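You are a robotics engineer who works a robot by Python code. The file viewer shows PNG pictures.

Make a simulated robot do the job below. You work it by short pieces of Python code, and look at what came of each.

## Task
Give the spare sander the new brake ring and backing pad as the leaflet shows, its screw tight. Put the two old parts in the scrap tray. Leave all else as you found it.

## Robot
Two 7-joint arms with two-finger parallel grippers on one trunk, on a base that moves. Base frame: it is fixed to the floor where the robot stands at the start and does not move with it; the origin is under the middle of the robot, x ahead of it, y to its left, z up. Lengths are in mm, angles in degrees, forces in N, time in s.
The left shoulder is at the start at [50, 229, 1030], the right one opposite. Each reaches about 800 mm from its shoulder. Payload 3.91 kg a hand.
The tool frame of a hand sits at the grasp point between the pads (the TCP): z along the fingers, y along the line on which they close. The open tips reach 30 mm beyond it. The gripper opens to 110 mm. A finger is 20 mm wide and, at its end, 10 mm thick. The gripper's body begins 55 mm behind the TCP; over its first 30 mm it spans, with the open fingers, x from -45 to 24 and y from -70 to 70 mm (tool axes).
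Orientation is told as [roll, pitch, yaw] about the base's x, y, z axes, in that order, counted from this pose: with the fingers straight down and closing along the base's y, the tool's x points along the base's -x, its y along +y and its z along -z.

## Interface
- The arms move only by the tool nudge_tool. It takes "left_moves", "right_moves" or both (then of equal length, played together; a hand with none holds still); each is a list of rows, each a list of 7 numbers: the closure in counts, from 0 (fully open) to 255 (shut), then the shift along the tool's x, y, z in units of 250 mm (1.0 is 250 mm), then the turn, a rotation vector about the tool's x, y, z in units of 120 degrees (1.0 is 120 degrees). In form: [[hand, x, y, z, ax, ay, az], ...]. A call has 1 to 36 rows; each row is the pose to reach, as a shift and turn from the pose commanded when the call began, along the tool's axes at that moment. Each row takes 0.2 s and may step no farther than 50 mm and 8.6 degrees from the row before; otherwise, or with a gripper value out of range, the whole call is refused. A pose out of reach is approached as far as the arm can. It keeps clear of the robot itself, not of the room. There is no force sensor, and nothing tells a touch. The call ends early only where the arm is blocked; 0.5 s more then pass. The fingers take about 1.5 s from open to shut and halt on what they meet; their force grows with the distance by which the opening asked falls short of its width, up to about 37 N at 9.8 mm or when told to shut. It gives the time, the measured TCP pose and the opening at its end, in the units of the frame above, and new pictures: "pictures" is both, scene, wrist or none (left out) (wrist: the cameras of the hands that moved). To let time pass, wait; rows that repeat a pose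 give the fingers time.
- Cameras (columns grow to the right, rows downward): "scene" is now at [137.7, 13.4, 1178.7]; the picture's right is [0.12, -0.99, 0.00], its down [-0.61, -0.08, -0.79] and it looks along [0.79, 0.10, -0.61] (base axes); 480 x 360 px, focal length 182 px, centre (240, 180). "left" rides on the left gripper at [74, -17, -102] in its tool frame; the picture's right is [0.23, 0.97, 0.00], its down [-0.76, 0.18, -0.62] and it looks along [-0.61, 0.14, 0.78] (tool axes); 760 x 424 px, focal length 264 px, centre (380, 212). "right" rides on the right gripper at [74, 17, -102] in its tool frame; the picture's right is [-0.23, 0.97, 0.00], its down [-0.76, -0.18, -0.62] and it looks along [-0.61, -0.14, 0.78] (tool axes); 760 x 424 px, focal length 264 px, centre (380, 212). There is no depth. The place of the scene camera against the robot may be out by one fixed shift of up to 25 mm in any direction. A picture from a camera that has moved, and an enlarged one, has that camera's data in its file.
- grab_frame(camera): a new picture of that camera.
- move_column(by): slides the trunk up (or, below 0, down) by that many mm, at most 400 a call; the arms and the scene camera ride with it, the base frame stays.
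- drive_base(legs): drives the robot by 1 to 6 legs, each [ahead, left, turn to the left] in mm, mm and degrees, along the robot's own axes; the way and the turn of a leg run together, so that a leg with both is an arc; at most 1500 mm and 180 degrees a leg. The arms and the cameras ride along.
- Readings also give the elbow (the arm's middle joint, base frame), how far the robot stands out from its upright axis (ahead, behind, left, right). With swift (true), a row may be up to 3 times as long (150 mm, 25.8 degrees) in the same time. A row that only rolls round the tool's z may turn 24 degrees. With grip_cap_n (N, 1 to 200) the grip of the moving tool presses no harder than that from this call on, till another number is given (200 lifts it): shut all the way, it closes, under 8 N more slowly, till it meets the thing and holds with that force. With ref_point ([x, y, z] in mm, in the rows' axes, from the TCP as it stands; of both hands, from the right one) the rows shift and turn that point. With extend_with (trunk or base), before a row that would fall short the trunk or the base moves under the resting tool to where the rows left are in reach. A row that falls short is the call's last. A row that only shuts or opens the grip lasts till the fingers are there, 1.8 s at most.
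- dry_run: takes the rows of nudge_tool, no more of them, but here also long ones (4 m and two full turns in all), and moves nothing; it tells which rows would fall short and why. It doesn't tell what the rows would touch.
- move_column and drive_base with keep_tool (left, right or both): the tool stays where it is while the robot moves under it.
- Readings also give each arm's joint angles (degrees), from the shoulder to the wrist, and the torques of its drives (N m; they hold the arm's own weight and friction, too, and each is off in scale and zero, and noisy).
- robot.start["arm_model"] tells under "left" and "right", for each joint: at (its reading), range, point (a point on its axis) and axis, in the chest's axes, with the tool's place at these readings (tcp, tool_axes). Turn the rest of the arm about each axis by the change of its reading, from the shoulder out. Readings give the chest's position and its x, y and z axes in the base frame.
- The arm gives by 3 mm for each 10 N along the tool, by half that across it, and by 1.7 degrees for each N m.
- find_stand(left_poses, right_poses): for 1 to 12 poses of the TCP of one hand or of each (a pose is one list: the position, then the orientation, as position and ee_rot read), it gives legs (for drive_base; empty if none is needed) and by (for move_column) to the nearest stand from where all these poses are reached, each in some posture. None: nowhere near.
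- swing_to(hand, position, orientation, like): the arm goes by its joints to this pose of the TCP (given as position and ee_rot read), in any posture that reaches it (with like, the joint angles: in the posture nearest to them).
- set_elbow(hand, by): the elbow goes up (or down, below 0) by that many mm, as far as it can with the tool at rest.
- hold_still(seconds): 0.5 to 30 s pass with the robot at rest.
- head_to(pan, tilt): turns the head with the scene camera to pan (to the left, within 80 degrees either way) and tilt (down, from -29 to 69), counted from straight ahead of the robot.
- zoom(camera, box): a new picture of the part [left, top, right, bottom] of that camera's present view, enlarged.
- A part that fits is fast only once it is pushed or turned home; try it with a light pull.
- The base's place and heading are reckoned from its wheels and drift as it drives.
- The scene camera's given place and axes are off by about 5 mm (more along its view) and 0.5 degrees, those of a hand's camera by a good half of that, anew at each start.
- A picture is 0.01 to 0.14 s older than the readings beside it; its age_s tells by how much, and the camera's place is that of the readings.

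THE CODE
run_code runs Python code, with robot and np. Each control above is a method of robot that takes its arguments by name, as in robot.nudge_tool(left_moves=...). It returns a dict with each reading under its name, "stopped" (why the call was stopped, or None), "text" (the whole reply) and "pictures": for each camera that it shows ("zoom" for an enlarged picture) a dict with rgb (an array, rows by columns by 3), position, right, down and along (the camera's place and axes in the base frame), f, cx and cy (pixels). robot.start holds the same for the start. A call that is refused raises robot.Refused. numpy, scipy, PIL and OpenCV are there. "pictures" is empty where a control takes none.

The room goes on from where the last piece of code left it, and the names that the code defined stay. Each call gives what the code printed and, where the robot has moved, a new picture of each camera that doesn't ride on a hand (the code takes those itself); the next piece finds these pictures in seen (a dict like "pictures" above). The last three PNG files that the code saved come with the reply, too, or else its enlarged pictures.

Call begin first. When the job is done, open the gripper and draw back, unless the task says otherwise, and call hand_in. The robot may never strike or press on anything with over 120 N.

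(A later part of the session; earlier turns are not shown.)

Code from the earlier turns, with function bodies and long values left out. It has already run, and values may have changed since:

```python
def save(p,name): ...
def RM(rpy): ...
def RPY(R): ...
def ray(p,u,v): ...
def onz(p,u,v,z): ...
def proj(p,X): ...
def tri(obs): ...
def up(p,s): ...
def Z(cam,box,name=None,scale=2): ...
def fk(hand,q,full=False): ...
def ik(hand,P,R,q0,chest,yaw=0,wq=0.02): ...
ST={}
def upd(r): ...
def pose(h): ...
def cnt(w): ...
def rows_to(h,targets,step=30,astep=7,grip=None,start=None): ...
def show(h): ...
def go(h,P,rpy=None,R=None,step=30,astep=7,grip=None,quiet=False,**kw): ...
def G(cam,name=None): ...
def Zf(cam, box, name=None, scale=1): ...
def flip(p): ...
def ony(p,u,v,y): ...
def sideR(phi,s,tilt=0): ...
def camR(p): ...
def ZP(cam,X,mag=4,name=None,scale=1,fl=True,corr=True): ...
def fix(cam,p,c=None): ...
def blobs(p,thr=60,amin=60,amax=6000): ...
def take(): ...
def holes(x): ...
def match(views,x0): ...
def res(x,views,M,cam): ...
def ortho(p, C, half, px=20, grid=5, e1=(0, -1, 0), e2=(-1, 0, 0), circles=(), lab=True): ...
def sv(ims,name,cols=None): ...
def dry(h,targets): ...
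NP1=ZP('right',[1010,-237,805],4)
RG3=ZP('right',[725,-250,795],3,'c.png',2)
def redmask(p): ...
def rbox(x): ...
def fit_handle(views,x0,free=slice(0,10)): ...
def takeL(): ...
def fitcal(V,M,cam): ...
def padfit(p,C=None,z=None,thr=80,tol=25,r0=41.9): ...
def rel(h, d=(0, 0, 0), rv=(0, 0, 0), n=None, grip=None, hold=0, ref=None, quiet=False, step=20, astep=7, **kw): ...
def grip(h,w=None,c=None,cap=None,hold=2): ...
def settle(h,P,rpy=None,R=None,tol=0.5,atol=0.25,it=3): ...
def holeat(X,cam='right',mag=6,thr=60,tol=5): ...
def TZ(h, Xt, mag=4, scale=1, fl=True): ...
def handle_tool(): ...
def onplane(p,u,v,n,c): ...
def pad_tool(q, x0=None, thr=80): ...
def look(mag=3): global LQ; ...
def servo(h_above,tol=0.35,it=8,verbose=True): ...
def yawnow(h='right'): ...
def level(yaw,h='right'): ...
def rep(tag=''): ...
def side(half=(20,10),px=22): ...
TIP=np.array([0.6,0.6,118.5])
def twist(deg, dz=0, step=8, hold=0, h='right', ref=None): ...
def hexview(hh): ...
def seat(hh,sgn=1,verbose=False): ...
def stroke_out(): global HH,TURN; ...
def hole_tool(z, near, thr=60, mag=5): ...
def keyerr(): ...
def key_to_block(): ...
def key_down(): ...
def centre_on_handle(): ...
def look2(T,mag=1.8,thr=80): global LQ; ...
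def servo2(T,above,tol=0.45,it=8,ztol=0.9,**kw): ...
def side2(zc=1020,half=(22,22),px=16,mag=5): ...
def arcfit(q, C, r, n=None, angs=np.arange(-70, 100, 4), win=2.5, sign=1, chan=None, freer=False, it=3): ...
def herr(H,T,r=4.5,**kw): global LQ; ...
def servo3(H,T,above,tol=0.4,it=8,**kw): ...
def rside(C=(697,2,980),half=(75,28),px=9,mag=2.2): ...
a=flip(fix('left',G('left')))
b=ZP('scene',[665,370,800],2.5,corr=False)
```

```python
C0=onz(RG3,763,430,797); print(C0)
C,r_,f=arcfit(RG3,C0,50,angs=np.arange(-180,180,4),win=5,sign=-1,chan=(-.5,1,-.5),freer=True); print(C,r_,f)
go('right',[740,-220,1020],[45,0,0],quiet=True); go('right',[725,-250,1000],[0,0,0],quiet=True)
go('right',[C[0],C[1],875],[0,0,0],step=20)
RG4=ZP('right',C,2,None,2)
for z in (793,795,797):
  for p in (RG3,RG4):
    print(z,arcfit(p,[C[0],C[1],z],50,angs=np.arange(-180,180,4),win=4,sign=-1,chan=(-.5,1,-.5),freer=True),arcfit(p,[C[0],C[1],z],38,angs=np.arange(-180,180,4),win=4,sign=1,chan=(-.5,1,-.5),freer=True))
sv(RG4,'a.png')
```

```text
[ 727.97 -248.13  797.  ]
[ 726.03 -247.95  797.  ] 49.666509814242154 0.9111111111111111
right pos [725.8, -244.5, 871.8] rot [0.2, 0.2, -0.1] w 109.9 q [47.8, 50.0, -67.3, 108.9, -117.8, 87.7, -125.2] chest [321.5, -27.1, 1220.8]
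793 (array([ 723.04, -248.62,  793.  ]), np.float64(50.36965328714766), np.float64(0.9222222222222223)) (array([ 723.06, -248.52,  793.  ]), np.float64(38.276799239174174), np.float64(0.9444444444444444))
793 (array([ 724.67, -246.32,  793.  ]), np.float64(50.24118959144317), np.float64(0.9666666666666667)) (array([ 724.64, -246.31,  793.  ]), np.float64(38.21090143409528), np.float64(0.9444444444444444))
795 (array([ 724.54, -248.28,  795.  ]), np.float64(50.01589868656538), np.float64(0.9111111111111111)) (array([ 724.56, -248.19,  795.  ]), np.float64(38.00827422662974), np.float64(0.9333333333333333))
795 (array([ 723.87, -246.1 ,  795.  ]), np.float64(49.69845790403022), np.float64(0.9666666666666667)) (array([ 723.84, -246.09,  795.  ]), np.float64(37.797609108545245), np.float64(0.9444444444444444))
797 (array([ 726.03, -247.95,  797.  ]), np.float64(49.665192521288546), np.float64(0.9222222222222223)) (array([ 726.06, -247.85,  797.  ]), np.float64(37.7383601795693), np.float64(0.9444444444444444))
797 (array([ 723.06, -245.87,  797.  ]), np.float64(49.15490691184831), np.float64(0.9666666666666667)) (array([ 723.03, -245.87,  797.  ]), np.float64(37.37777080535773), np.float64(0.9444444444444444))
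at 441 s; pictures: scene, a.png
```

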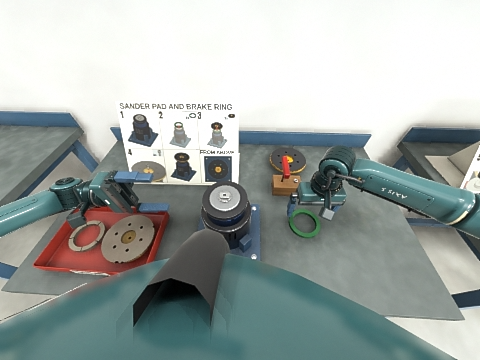

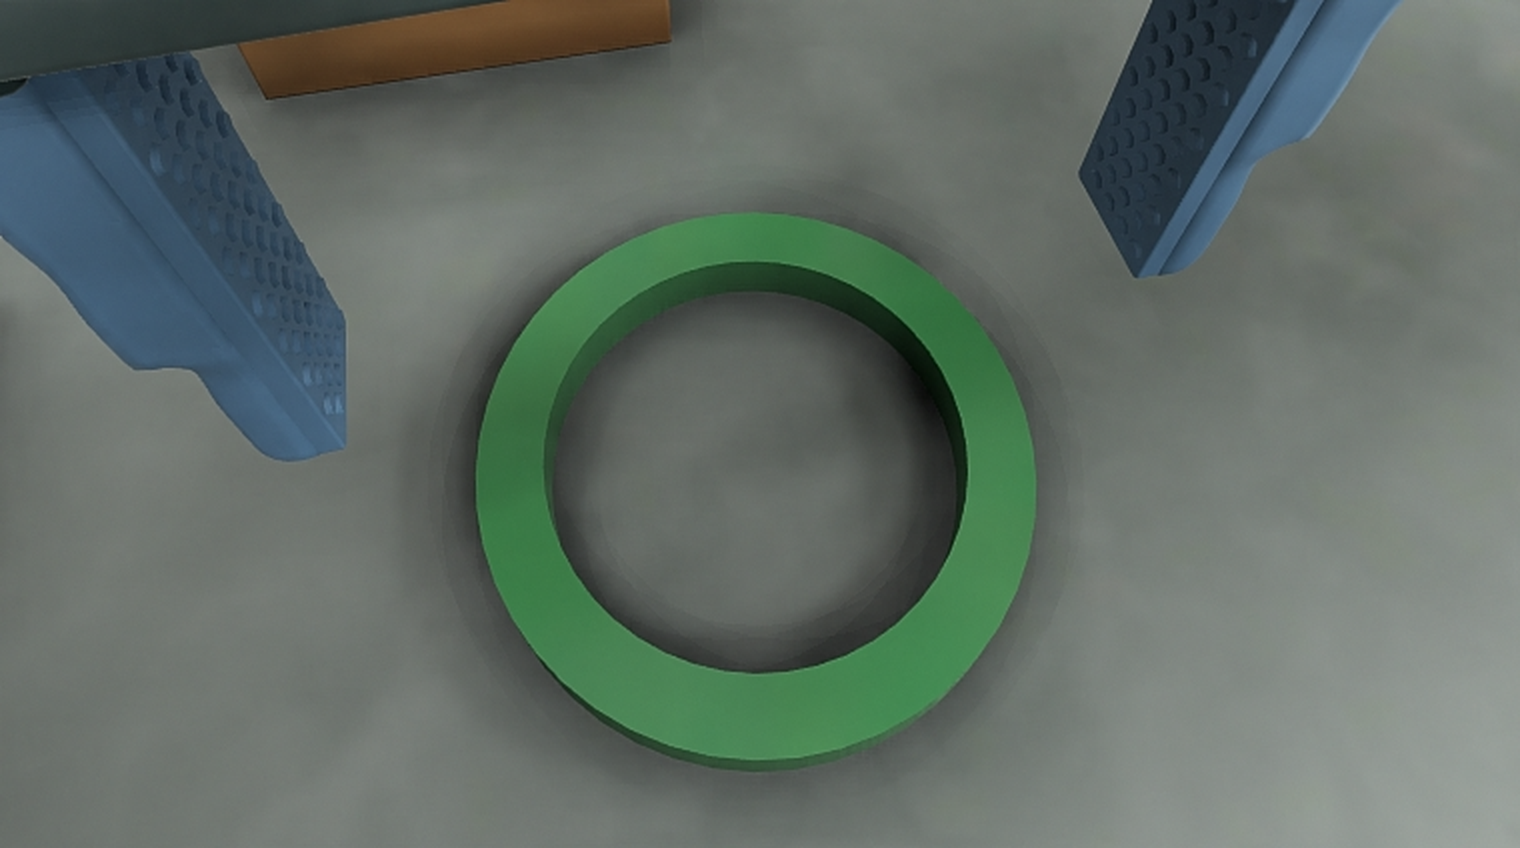

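```python
RC=np.array([724.1,-246.5,794.3])
def circ_tool(X,r,mag=1.9,**kw):
    # circle of known radius: depth from its size
    global LQ
    LQ=TZ('right',X+[10,0,0],mag); n=pose('right')[1].T@[0,0,1.]
    C,r_,f=arcfit(LQ,X,r,n,freer=True,**kw); o=LQ['position']; return o+(C-o)*r/r_,f
GREEN=dict(angs=np.arange(-180,180,4),win=5,sign=1,chan=(-.5,1,-.5))
def ringerr(ztop):
    P,R=pose('right'); X,f=circ_tool(R.T@(RC-P),38,**GREEN); return R@(X-[0.1,-1.05,ztop]),f
for above in (20,11,0):
    for i in range(4):
        w,f=ringerr(19); print(w,round(f,2),ST['right_position'])
        if np.linalg.norm(w[:2])<0.8 and abs(w[2]+above)<1.0: break
        rel('right',[*(w[:2]*0.8),(w[2]+above)*(0.9 if above==0 else 1)],quiet=True,hold=1,step=5)
grip('right',c=255,cap=25,hold=4)
RING,f=circ_tool(np.array([0.1,-1,19]),38,**GREEN); print(RING,f)
rel('right',[0,0,15],step=4,quiet=True); rel('right',[0,0,40],step=10)
RING,f=circ_tool(RING,38,**GREEN); print(RING,f); sv(LQ,'a.png')
```

```text
[ -0.65  -1.76 -59.91] 0.99 [725.8, -244.5, 871.8]
[  1.21   2.27 -20.75] 0.98 [724.6, -249.1, 833.4]
[ -0.11   0.92 -19.64] 0.98 [725.9, -247.7, 832.5]
[ -0.07   0.07 -20.72] 0.97 [724.7, -247.1, 833.2]
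[ -0.08   0.11 -20.7 ] 1.0 [724.7, -247.1, 833.2]
[ -0.27  -0.05 -10.69] 0.98 [724.2, -246.8, 823.0]
[ -0.25  -0.06 -10.74] 0.98 [724.2, -246.8, 823.0]
[-0.73 -0.38 -0.02] 0.99 [725.6, -246.3, 812.2]
[ 0.48  0.8  -0.89] 0.96 [723.6, -247.3, 812.4]
[ 0.23 -0.96  0.34] 0.97 [725.0, -246.4, 812.4]
right pos [725.8, -247.5, 814.7] rot [0.2, 0.1, -0.1] w 98.4 q [43.5, 47.8, -70.4, 102.3, -122.6, 80.4, -127.3] chest [321.4, -27.2, 1220.8]
[ 0.15 -0.91 20.44] 0.9666666666666667
right pos [726.0, -247.4, 869.0] rot [0.2, 0.2, -0.1] w 98.4 q [47.7, 50.4, -67.8, 108.5, -117.8, 86.9, -125.5] chest [321.4, -27.1, 1220.8]
[ 0.19 -0.91 20.54] 0.9
at 451 s; pictures: scene, a.png
```

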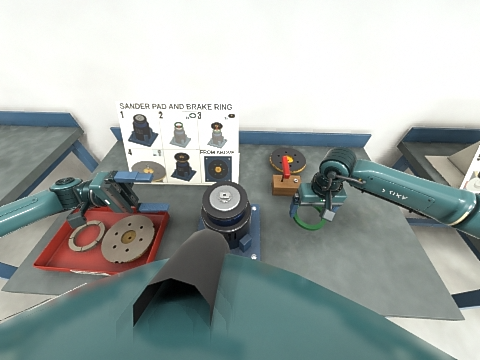

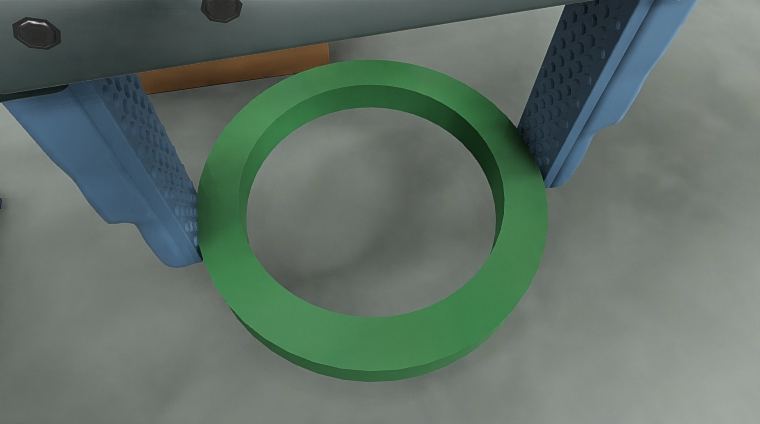

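```python
go('right',[720,-247,1060],[0,0,0],quiet=True)
go('right',[697,2.5,1060],[0,0,-71],step=25,quiet=True); go('right',[697,2.5,1025],[0,0,-71],step=10,quiet=True); level(-71); show('right')
P,R=pose('right'); X=R.T@(np.array([696.5,2.5,983])-P); q=TZ('right',X,3.5,2)
def lside(C=(698,2.8,982),half=(64,22),px=11,mag=2.4):
    V=ZP('left',C,mag,None,1); d=np.r_[C[:2],0]-np.r_[V['position'][:2],0]; d/=np.linalg.norm(d); e1=np.cross(d,[0,0,1])
    return ortho(V,C,half,px,5,e1=e1,e2=(0,0,-1))
sv(q,'a.png'); sv(lside(),'b.png'); print(X)
n=R.T@[0,0,1.]
print(arcfit(q,X,4,n,angs=np.arange(-180,180,6),freer=True))
print(arcfit(q,X+[0,0,6],16,n,angs=np.arange(-100,100,4),sign=0,freer=True))
```

```text
right pos [694.9, 1.6, 1023.4] rot [0.0, 0.0, -70.7] w 98.4 q [82.4, 11.9, -84.1, 102.9, -96.4, 95.9, -18.4] chest [320.7, -26.9, 1224.3]
[ 0.32  1.81 40.4 ]
(array([-1.04,  1.72, 40.4 ]), np.float64(4.184622069806357), np.float64(1.0))
(array([-1.14,  1.78, 46.4 ]), np.float64(16.073300684672063), np.float64(0.9777777777777777))
at 457 s; pictures: scene, a.png, b.png
```

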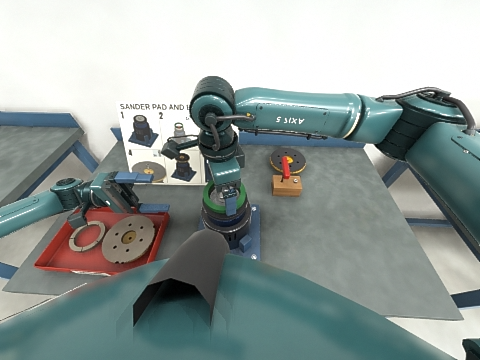

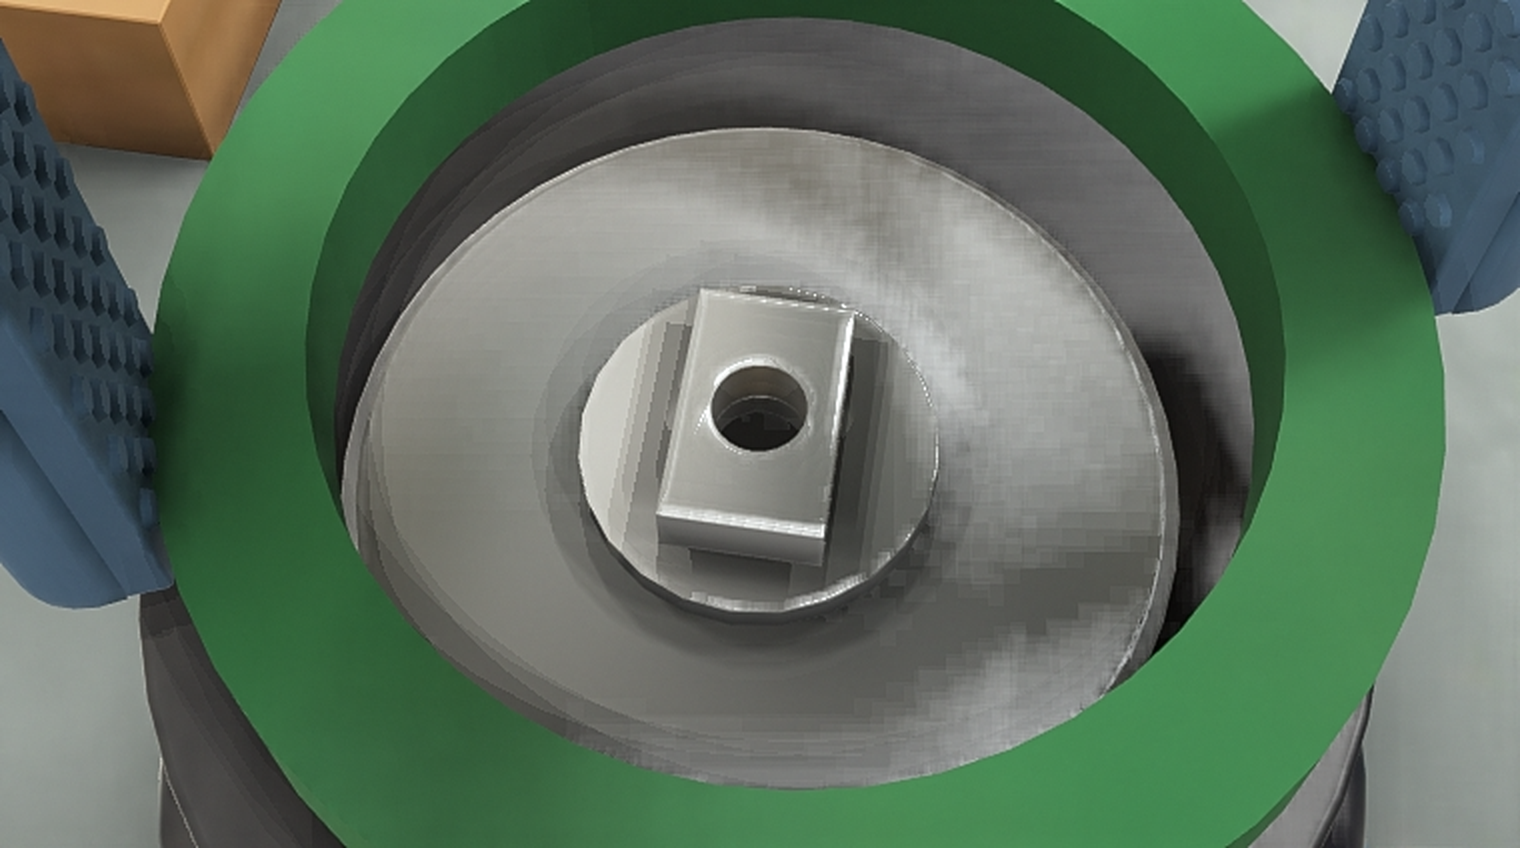

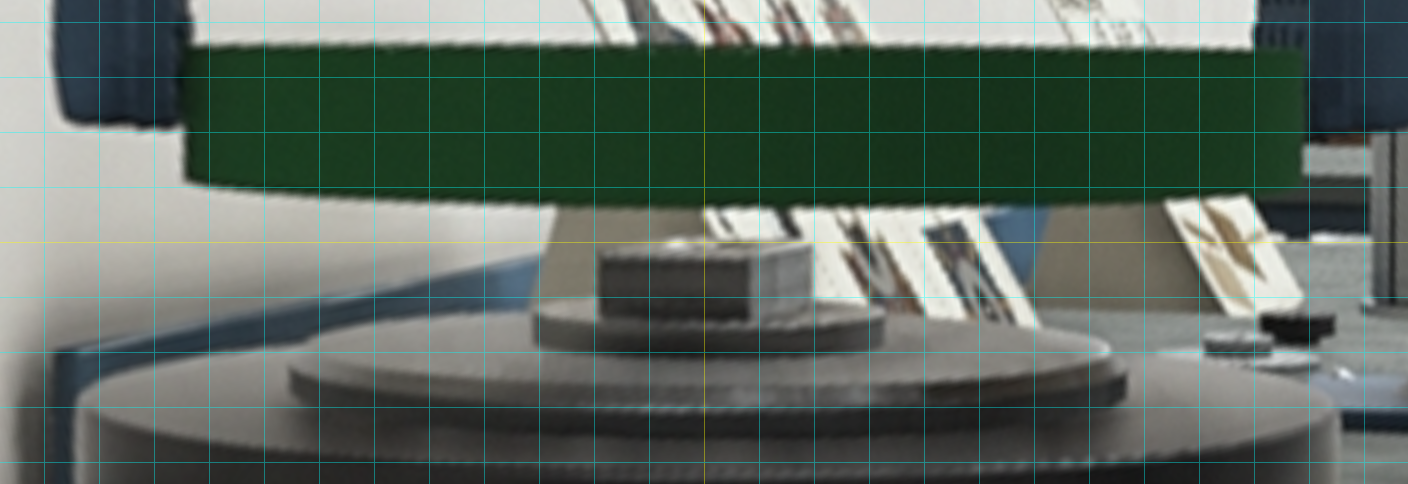

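```python
SP=np.array([696.5,2.7,984.0]); RB=np.array([0.2,-0.9,32.5])
kw=dict(r=4.15,angs=np.arange(-180,180,6),win=3.5)
servo3(SP,RB,-3,**kw)
servo3(SP,RB,-8.5,tol=0.5,it=5,**kw)
sv(lside(),'b.png'); sv(TZ('right',[0,0,28],2.6,2),'a.png')
```

```text
err [ 2.82  0.21 -6.9 ] 1.0
 err [0.56 0.52 3.  ] 1.0
 err [ 0.55 -0.88  2.6 ] 1.0
 err [-0.42 -0.54  0.6 ] 0.98
 err [-0.45  0.05  3.6 ] 1.0
 err [-0.45  0.06  3.7 ] 1.0
 err [0.53 0.28 4.2 ] 1.0
 err [-0.5  0.3  3.4] 1.0
 err [0.4  0.52 3.9 ] 1.0
 err [-0.43 -1.34  6.7 ] 1.0
 err [-0.43  0.64  9.4 ] 1.0
 err [-0.34 -0.25  7.2 ] 1.0
 err [0.48 0.43 8.4 ] 1.0
at 464 s; pictures: scene, b.png, a.png
```

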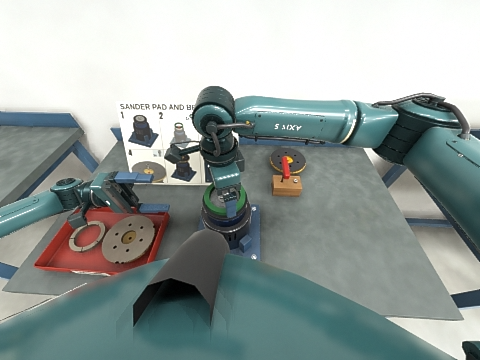

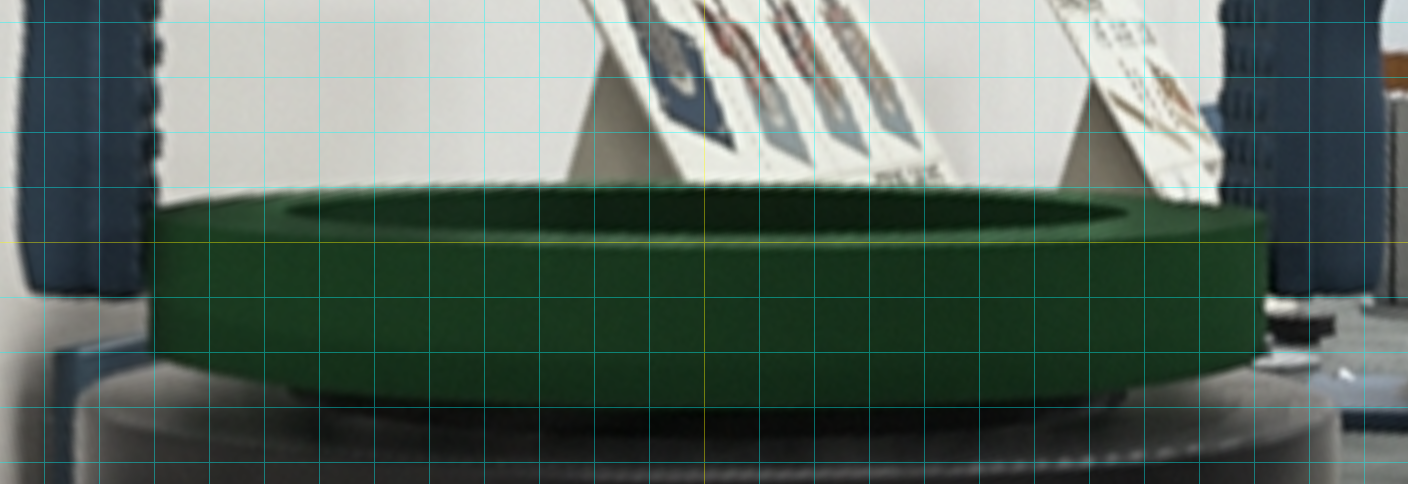

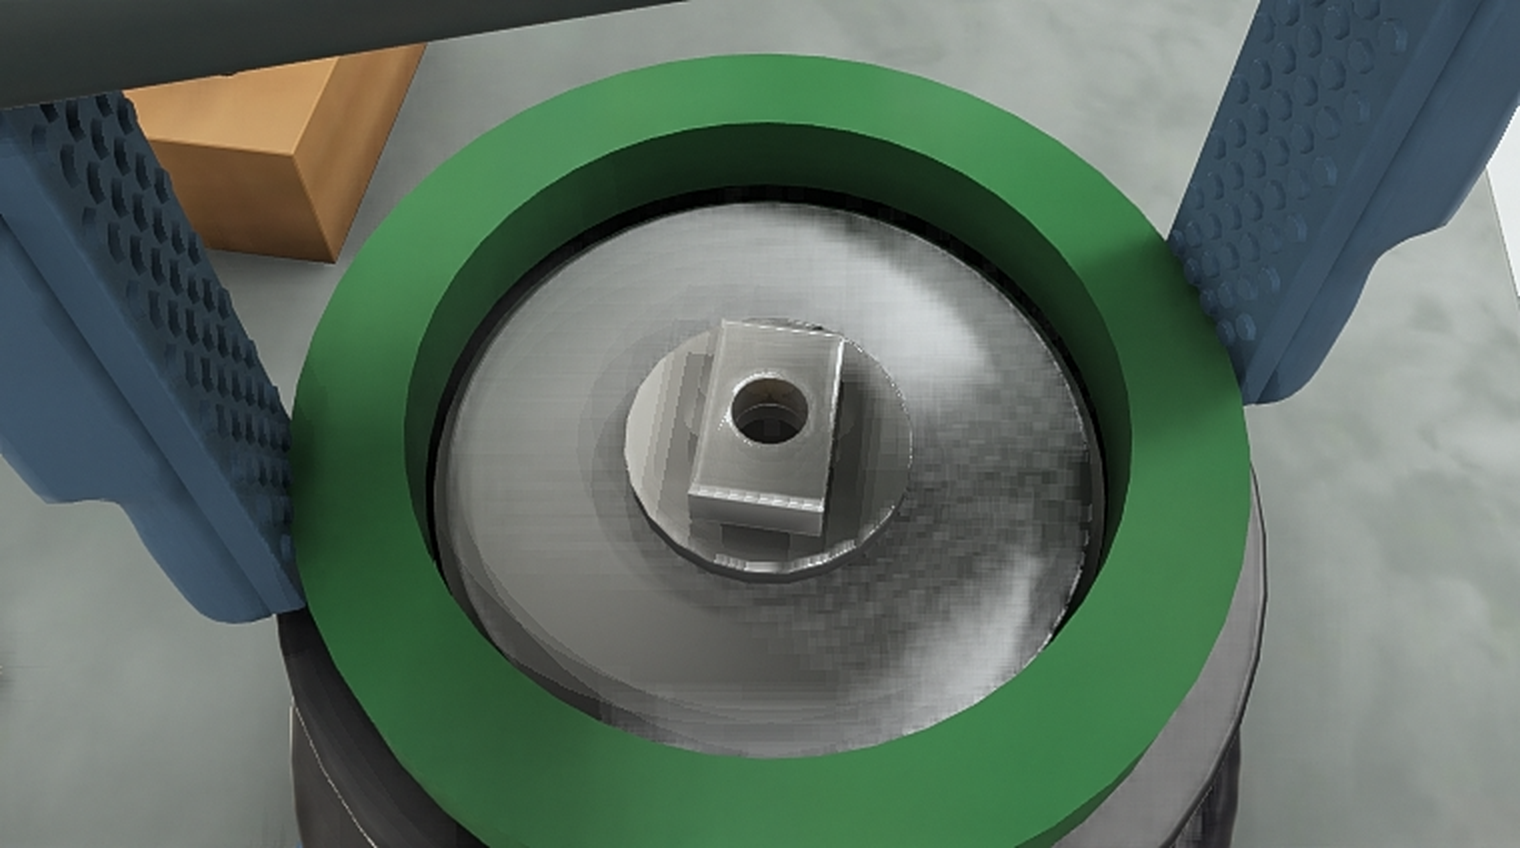

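```python
for i in range(4):
    rel('right',[0,0,-2.2],quiet=True,hold=1); print(herr(SP,RB,**kw),ST['right_position'],ST['right_ee_rot'],ST['right_joint torques'])
sv(lside(),'b.png'); sv(TZ('right',[0,0,28],2.6,1),'a.png')
```

```text
(array([-0.43,  0.7 , 11.3 ]), np.float64(1.0)) [697.3, 3.1, 1005.2] [0.0, 0.0, -70.7] [12.65, -0.79, 5.48, 0.42, -0.19, -0.15, -0.04]
(array([-0.34, -1.23, 11.5 ]), np.float64(1.0)) [697.6, 2.2, 1005.0] [0.0, 0.0, -70.7] [12.39, -0.66, 5.24, 0.8, -0.18, -0.24, -0.01]
(array([-0.33, -1.19, 11.6 ]), np.float64(1.0)) [697.6, 2.2, 1004.9] [0.1, 0.0, -70.7] [9.65, -1.83, 3.25, 0.49, 0.21, -0.23, -0.1]
(array([-0.33, -1.2 , 11.6 ]), np.float64(1.0)) [697.6, 2.2, 1004.9] [0.1, 0.0, -70.7] [9.62, -2.0, 2.66, 0.66, 0.13, -0.26, 0.05]
at 466 s; pictures: scene, b.png, a.png
```

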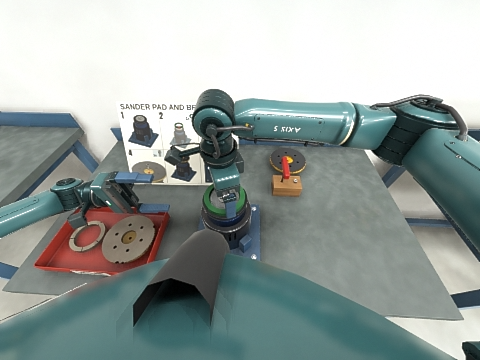

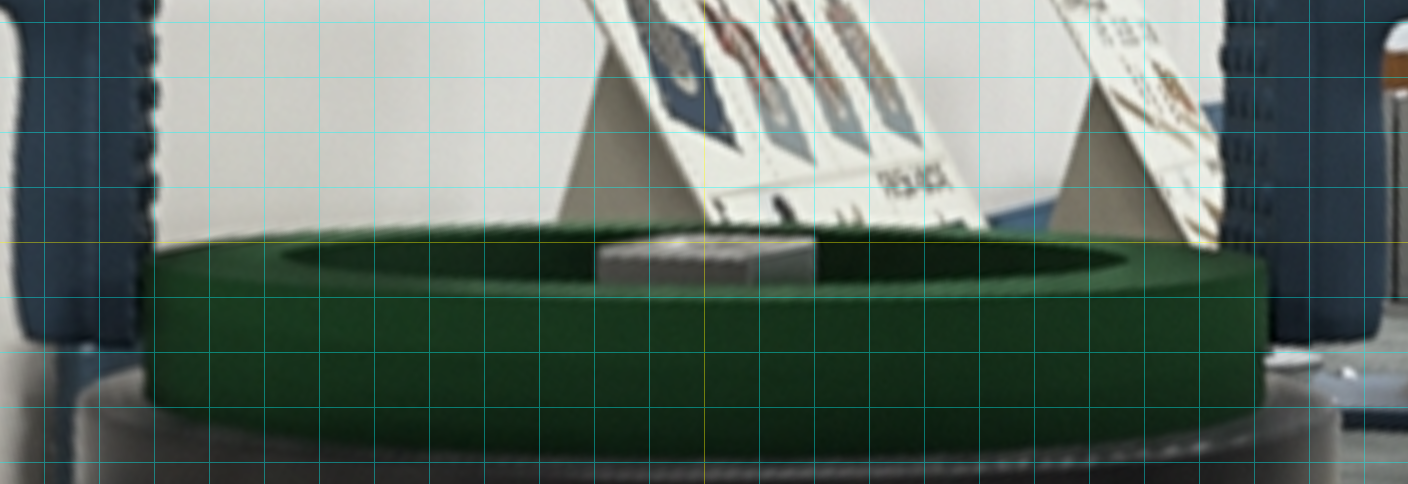

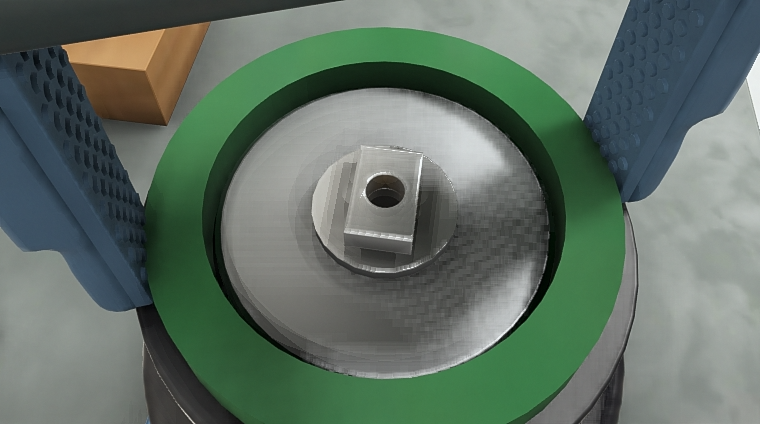

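```python
rel('right',[0,0,3],quiet=True,hold=1); grip('right',c=0,cap=200); rel('right',[0,0,40],step=8)
go('left',[696,150,953],[-90,0,0],step=15)
V=ZP('left',[698,2.8,972],2.6,None,1); print(V['position'])
im=lside((698,2.8,972),(62,18),12,2.3); im=(255*(im/255.)**0.6).astype(np.uint8); sv(im,'b.png')
P,R=pose('right'); X=R.T@(SP-P); q=TZ('right',X,2.6,1); n=R.T@[0,0,1.]
sv(ortho(q,X,(55,52),8,5,e1=R.T@[0,-1,0],e2=R.T@[-1,0,0],circles=(38,50)),'a.png')
```

```text
right pos [697.6, 3.0, 1001.5] rot [0.0, 0.0, -70.7] w 110.0 q [80.6, 11.9, -86.0, 101.9, -98.8, 93.9, -19.2] chest [320.6, -26.9, 1224.3]
right pos [697.5, 2.9, 1040.8] rot [0.0, 0.0, -70.7] w 110.0 q [84.3, 11.5, -82.5, 102.4, -94.3, 97.4, -18.5] chest [320.6, -26.8, 1224.3]
left pos [695.4, 148.0, 953.4] rot [-89.8, 0.0, -0.3] w 110.0 q [21.3, 57.8, -49.1, 94.0, 156.3, -63.3, -21.0] chest [320.4, -26.6, 1222.7]
[630.03 246.74 971.7 ]
at 470 s; pictures: scene, b.png, a.png
```

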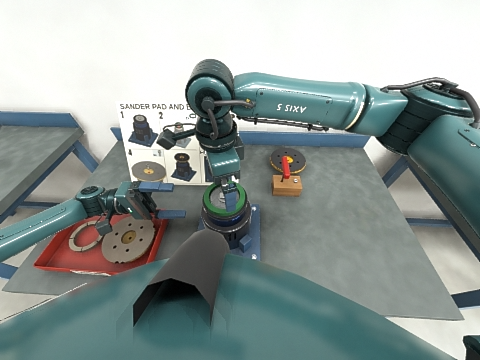

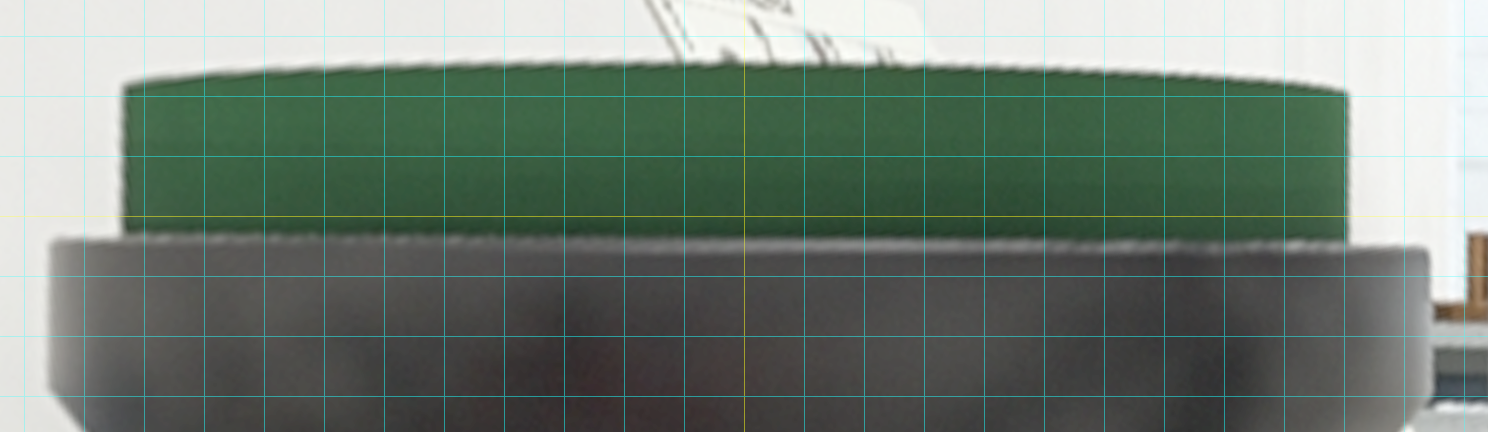

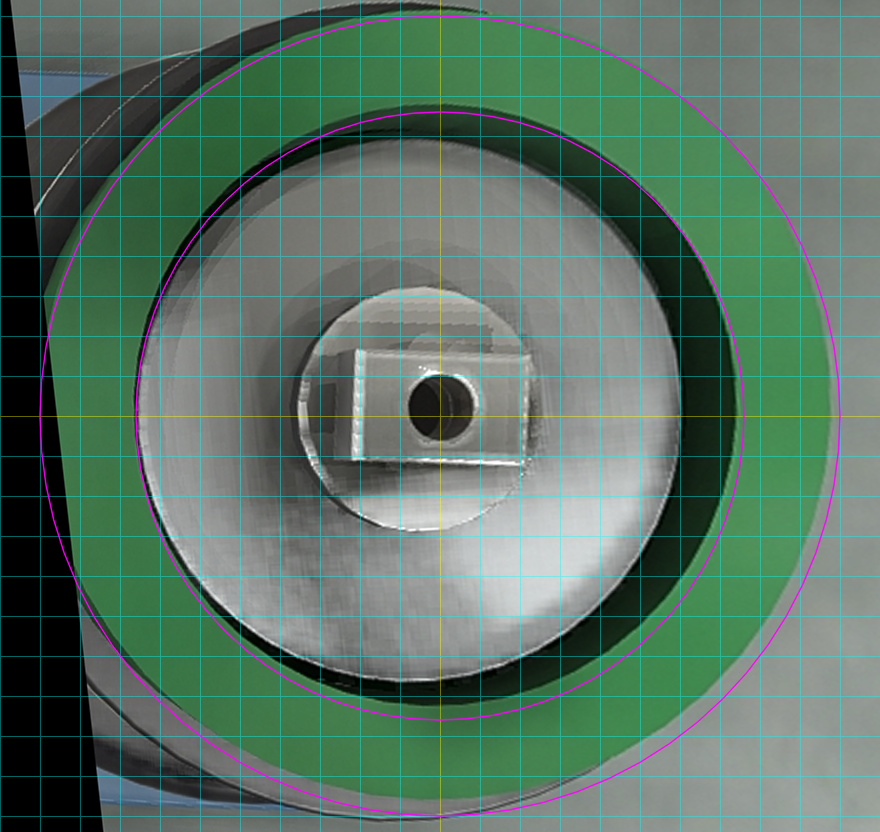

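```python
for z in (808,811): print(padfit(NP1,np.array([1010,-237]),z,thr=30,tol=30))
for cz in (1220,1150,1100,1060):
    for yaw in (-90,-270):
        q0=np.array(ST['right_joint angles']); q0[6]=-60 if yaw==-90 else 120
        q_,e=ik('right',[963,-237,833],RM([0,0,yaw]),q0,np.array([320.6,-27,cz]),0.7); print(cz,yaw,round(e,1),q_.round(0))
sv(NP1,'a.png')
```

```text
[1014.07 -234.79   42.24    3.97    6.      0.18]
[1011.55 -234.07   41.78    3.97    6.      0.17]
1220 -90 9.1 [ 71.   3. -84.   8. -97.  71. -84.]
1220 -270 9.1 [ 71.   3. -84.   8. -97.  71.  96.]
1150 -90 0.0 [ 77.  12. -84.  26. -98.  79. -75.]
1150 -270 0.0 [ 77.  12. -84.  26. -98.  79. 105.]
1100 -90 0.0 [ 81.  16. -84.  34. -98.  85. -71.]
1100 -270 0.0 [ 81.  16. -84.  34. -98.  85. 109.]
1060 -90 0.0 [ 84.  17. -83.  37. -98.  89. -70.]
1060 -270 0.0 [ 84.  17. -83.  37. -98.  89. 110.]
at 470 s; pictures: a.png
```

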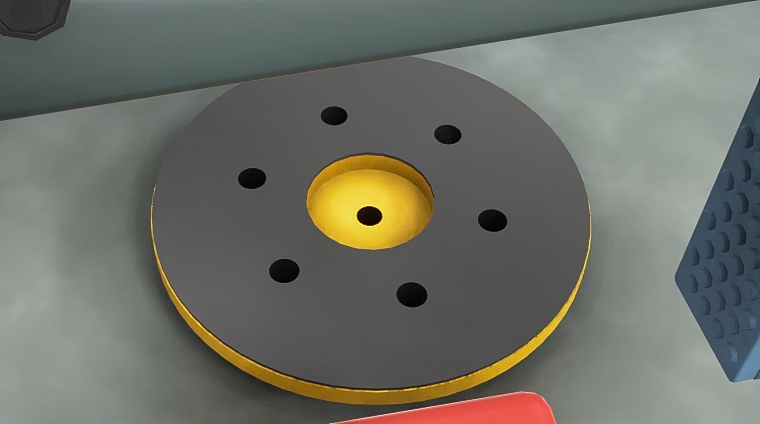

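```python
NPC=np.array([1012.2,-234.3,810.2])
go('right',[697,0,1090],[0,0,-71],quiet=True); go('right',[850,-235,1060],[0,0,-86],grip=cnt(72))
go('left',[696,175,985],[-90,0,0],step=15,quiet=True)
r=upd(robot.move_column(by=-100,keep_tool='both')); show('left'); show('right')
ax=np.array([np.cos(np.radians(4)),np.sin(np.radians(4)),0]); PG=NPC-47.3*ax
dry('right',[([PG[0],PG[1],980],RM([0,0,-86])),([PG[0],PG[1],830],None)])
```

```text
right pos [849.5, -234.5, 1061.4] rot [0.4, 0.0, -85.9] w 72.0 q [87.5, 39.7, -82.0, 85.3, -92.8, 95.9, -48.0] chest [320.6, -27.7, 1228.6]
left pos [694.8, 176.7, 985.3] rot [-90.2, 0.0, 0.2] w 110.0 q [16.3, 66.6, -28.2, 107.7, 157.0, -63.2, -3.0] chest [320.5, -27.9, 1129.5]
right pos [849.7, -234.1, 1062.5] rot [0.5, -0.1, -85.8] w 72.0 q [97.5, 37.1, -78.8, 80.6, -86.9, 106.1, -48.9] chest [320.5, -27.9, 1129.5]
every row is in reach
at 477 s; pictures: scene
```

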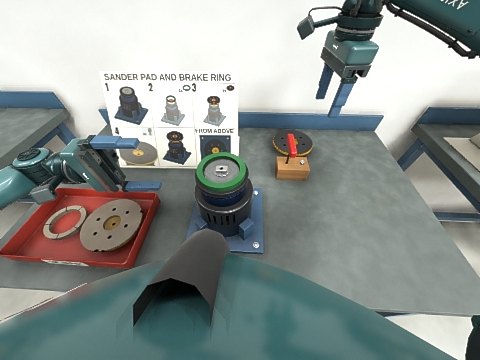

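```python
go('right',[PG[0],PG[1],980],[0,0,-86],step=20,quiet=True); go('right',[PG[0],PG[1],865],[0,0,-86],step=12,quiet=True); level(-86); show('right')
def newpad_tool(Cw,mag=1.7,Xt=None,thr=28):
    global LQ
    P,R=pose('right'); C0=R.T@(np.array(Cw)-P) if Xt is None else Xt
    LQ=TZ('right',C0+[10,-15,0],mag); return pad_tool(LQ,C0,thr=thr)
print(newpad_tool(NPC)); 
sv([LQ,ZP('scene',[940,-220,870],4,corr=False)],'a.png')
```

```text
right pos [965.1, -238.1, 868.0] rot [-0.1, 0.1, -86.0] w 72.0 q [83.1, 15.4, -88.8, 33.5, -93.2, 84.2, -75.1] chest [320.3, -27.4, 1125.4]
(array([-0.22, 48.91, 59.53]), np.float64(4.173416612508349), 5, np.float64(0.40000834004786157))
at 482 s; pictures: scene, a.png
```

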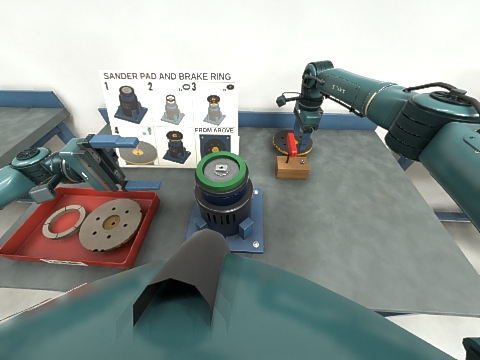

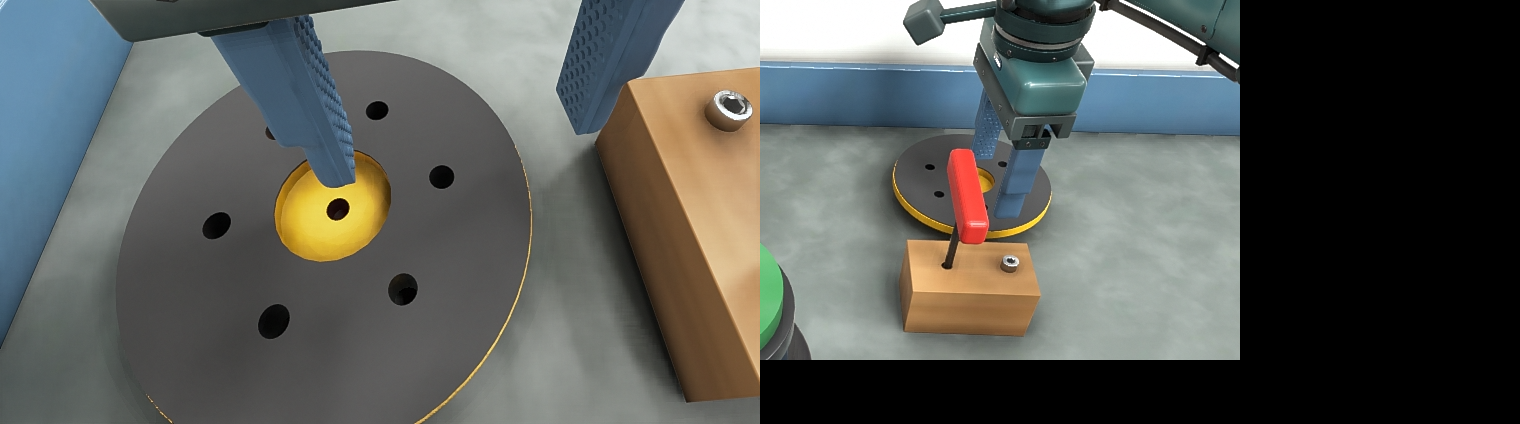

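```python
PT=np.array([0.1,46.3,20.8])
for above in (14,6,0):
    for i in range(3):
        C,a_,n_,e_=newpad_tool(NPC); w=pose('right')[1]@(C-PT); print(w,round(a_,1),n_,round(e_,2),ST['right_position'])
        if np.linalg.norm(w[:2])<1.0 and abs(w[2]+above)<0.8: break
        rel('right',[*(w[:2]*0.8),(w[2]+above)*(0.9 if above==0 else 1)],quiet=True,hold=1,step=5)
a=LQ
grip('right',c=255,cap=200,hold=3); print(newpad_tool(NPC))
rel('right',[0,0,10],step=3,quiet=True); rel('right',[0,0,25],step=8)
PC,a_,n_,e_=newpad_tool(None,Xt=PT); print(PC,a_,n_,e_)
sv([a,LQ],'a.png')
```

```text
[  2.59  -0.1  -38.79] 4.2 5 0.29 [965.1, -238.1, 868.0]
[ -0.9   -0.91 -12.53] 4.1 5 0.82 [969.0, -236.3, 841.3]
[  0.3    0.93 -13.68] 4.1 4 0.2 [967.2, -237.8, 842.1]
[  0.25   1.01 -13.58] 4.1 5 0.6 [967.2, -237.8, 842.1]
[ 0.17 -0.3  -7.07] 4.2 4 0.2 [967.6, -237.3, 835.7]
[ 0.14 -0.3  -5.88] 4.2 4 0.15 [967.3, -236.9, 834.3]
[ 0.14 -0.3  -5.85] 4.2 4 0.18 [967.3, -236.9, 834.3]
[0.74 0.93 0.1 ] 4.1 4 0.21 [967.5, -238.8, 828.9]
[0.8  0.64 0.11] 4.1 4 0.21 [967.5, -238.6, 828.8]
right pos [968.2, -237.0, 830.5] rot [-0.1, 0.1, -86.0] w 54.5 q [79.6, 11.0, -89.0, 24.5, -93.4, 80.4, -79.6] chest [320.3, -27.4, 1125.4]
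(array([ 0.13, 46.01, 20.35]), np.float64(4.167508926717112), 6, np.float64(1.029815225088953))
right pos [968.3, -236.3, 864.2] rot [0.1, 0.0, -86.0] w 54.4 q [82.8, 13.8, -88.8, 30.6, -93.2, 83.6, -76.4] chest [320.4, -27.4, 1125.4]
[ 0.03 46.19 20.5 ] 4.119831568140809 5 0.5115776878067635
at 490 s; pictures: scene, a.png
```

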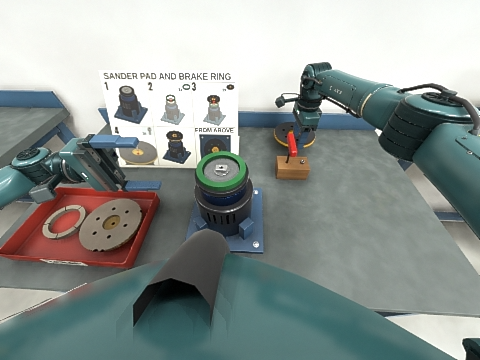

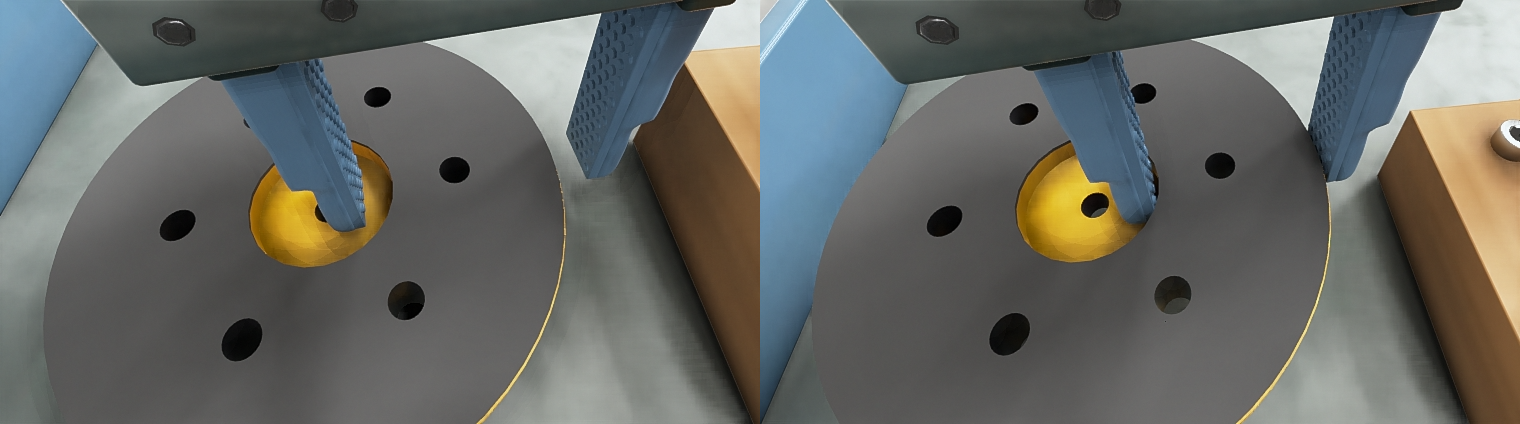

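```python
go('right',[966,-237,990],[0,0,-86],step=15,quiet=True)
go('right',[850,-220,1080],[0,0,-86],step=20,quiet=True)
r=upd(robot.move_column(by=90,keep_tool='both'))
dry('right',[([700,0,1170],RM([0,0,-86]))])
go('right',[700,0,1170],[0,0,-86],step=20); show('left')
P,R=pose('right'); Cw=P+R@PC; print(Cw)
U=ZP('left',Cw-[0,0,27],4,None,1)
def gam(im,g=0.55): return (255*(np.asarray(im)/255.)**g).astype(np.uint8)
sv([gam(ortho(U,Cw-[0,0,29.5],(55,55),7,5)),gam(np.rot90(U['rgb']))],'a.png')
```

```text
every row is in reach
right pos [699.6, 1.4, 1167.4] rot [-0.1, -0.1, -86.1] w 54.4 q [106.3, 11.0, -82.4, 95.7, -72.8, 98.9, -6.2] chest [321.5, -26.3, 1218.6]
left pos [695.1, 175.5, 985.7] rot [-90.3, 0.0, 0.2] w 110.0 q [12.8, 58.8, -33.1, 97.2, 152.1, -67.7, -12.9] chest [321.5, -26.3, 1218.6]
[ 745.65    4.53 1146.82]
at 500 s; pictures: scene, a.png
```

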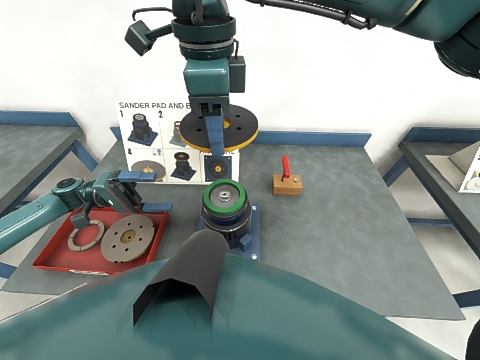

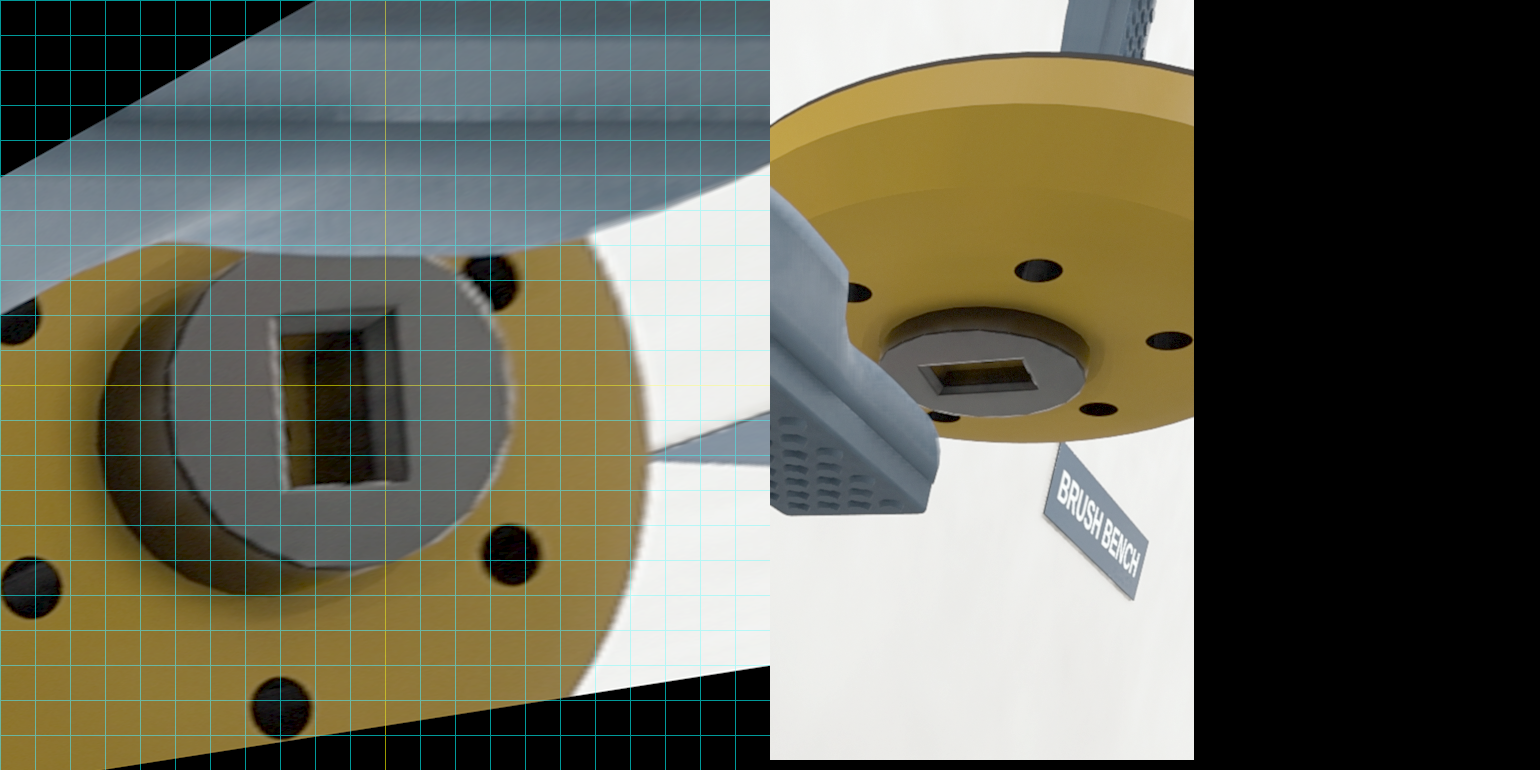

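```python
def padpose(yaw,ztop,xy=None):
    R=RM([0,0,yaw]); xy=SP[:2] if xy is None else xy
    return np.r_[xy,ztop]-R@PC,R
P,R=padpose(-2.1,1110); go('right',P,R=R,step=15,astep=6,quiet=True)
P,R=padpose(-2.1,1022); go('right',P,R=R,step=10,quiet=True)
TIP0=TIP.copy(); TIP=PC.copy(); level(-2.1); TIP=TIP0; show('right')
go('left',[696,165,968],[-90,0,0],step=10)
P,R=pose('right'); print('pad centre',P+R@PC)
print(newpad_tool(None,Xt=PC))
sq=ZP('scene',[701,14,1015],5,corr=False); print(padfit(sq,np.array([701,14]),(P+R@PC)[2],thr=35))
sv(gam(lside((698,2.8,990),(80,32),9,2),0.7),'b.png'); sv([LQ,sq],'a.png')
```

```text
right pos [695.3, -44.6, 1042.8] rot [0.1, 0.0, -2.2] w 54.4 q [91.0, 21.0, -88.6, 109.4, -88.6, 91.2, -88.7] chest [320.9, -27.5, 1219.2]
left pos [698.1, 164.5, 968.8] rot [-89.9, 0.0, 0.2] w 110.0 q [11.6, 54.8, -31.5, 95.7, 147.6, -68.0, -11.7] chest [319.8, -26.8, 1218.7]
pad centre [ 697.05    1.69 1022.38]
(array([ 0.61, 46.  , 19.97]), np.float64(27.894420613056237), 4, np.float64(0.6079526819800094))
[703.32  14.77  42.04  27.97   3.     0.05]
at 507 s; pictures: scene, b.png, a.png
```

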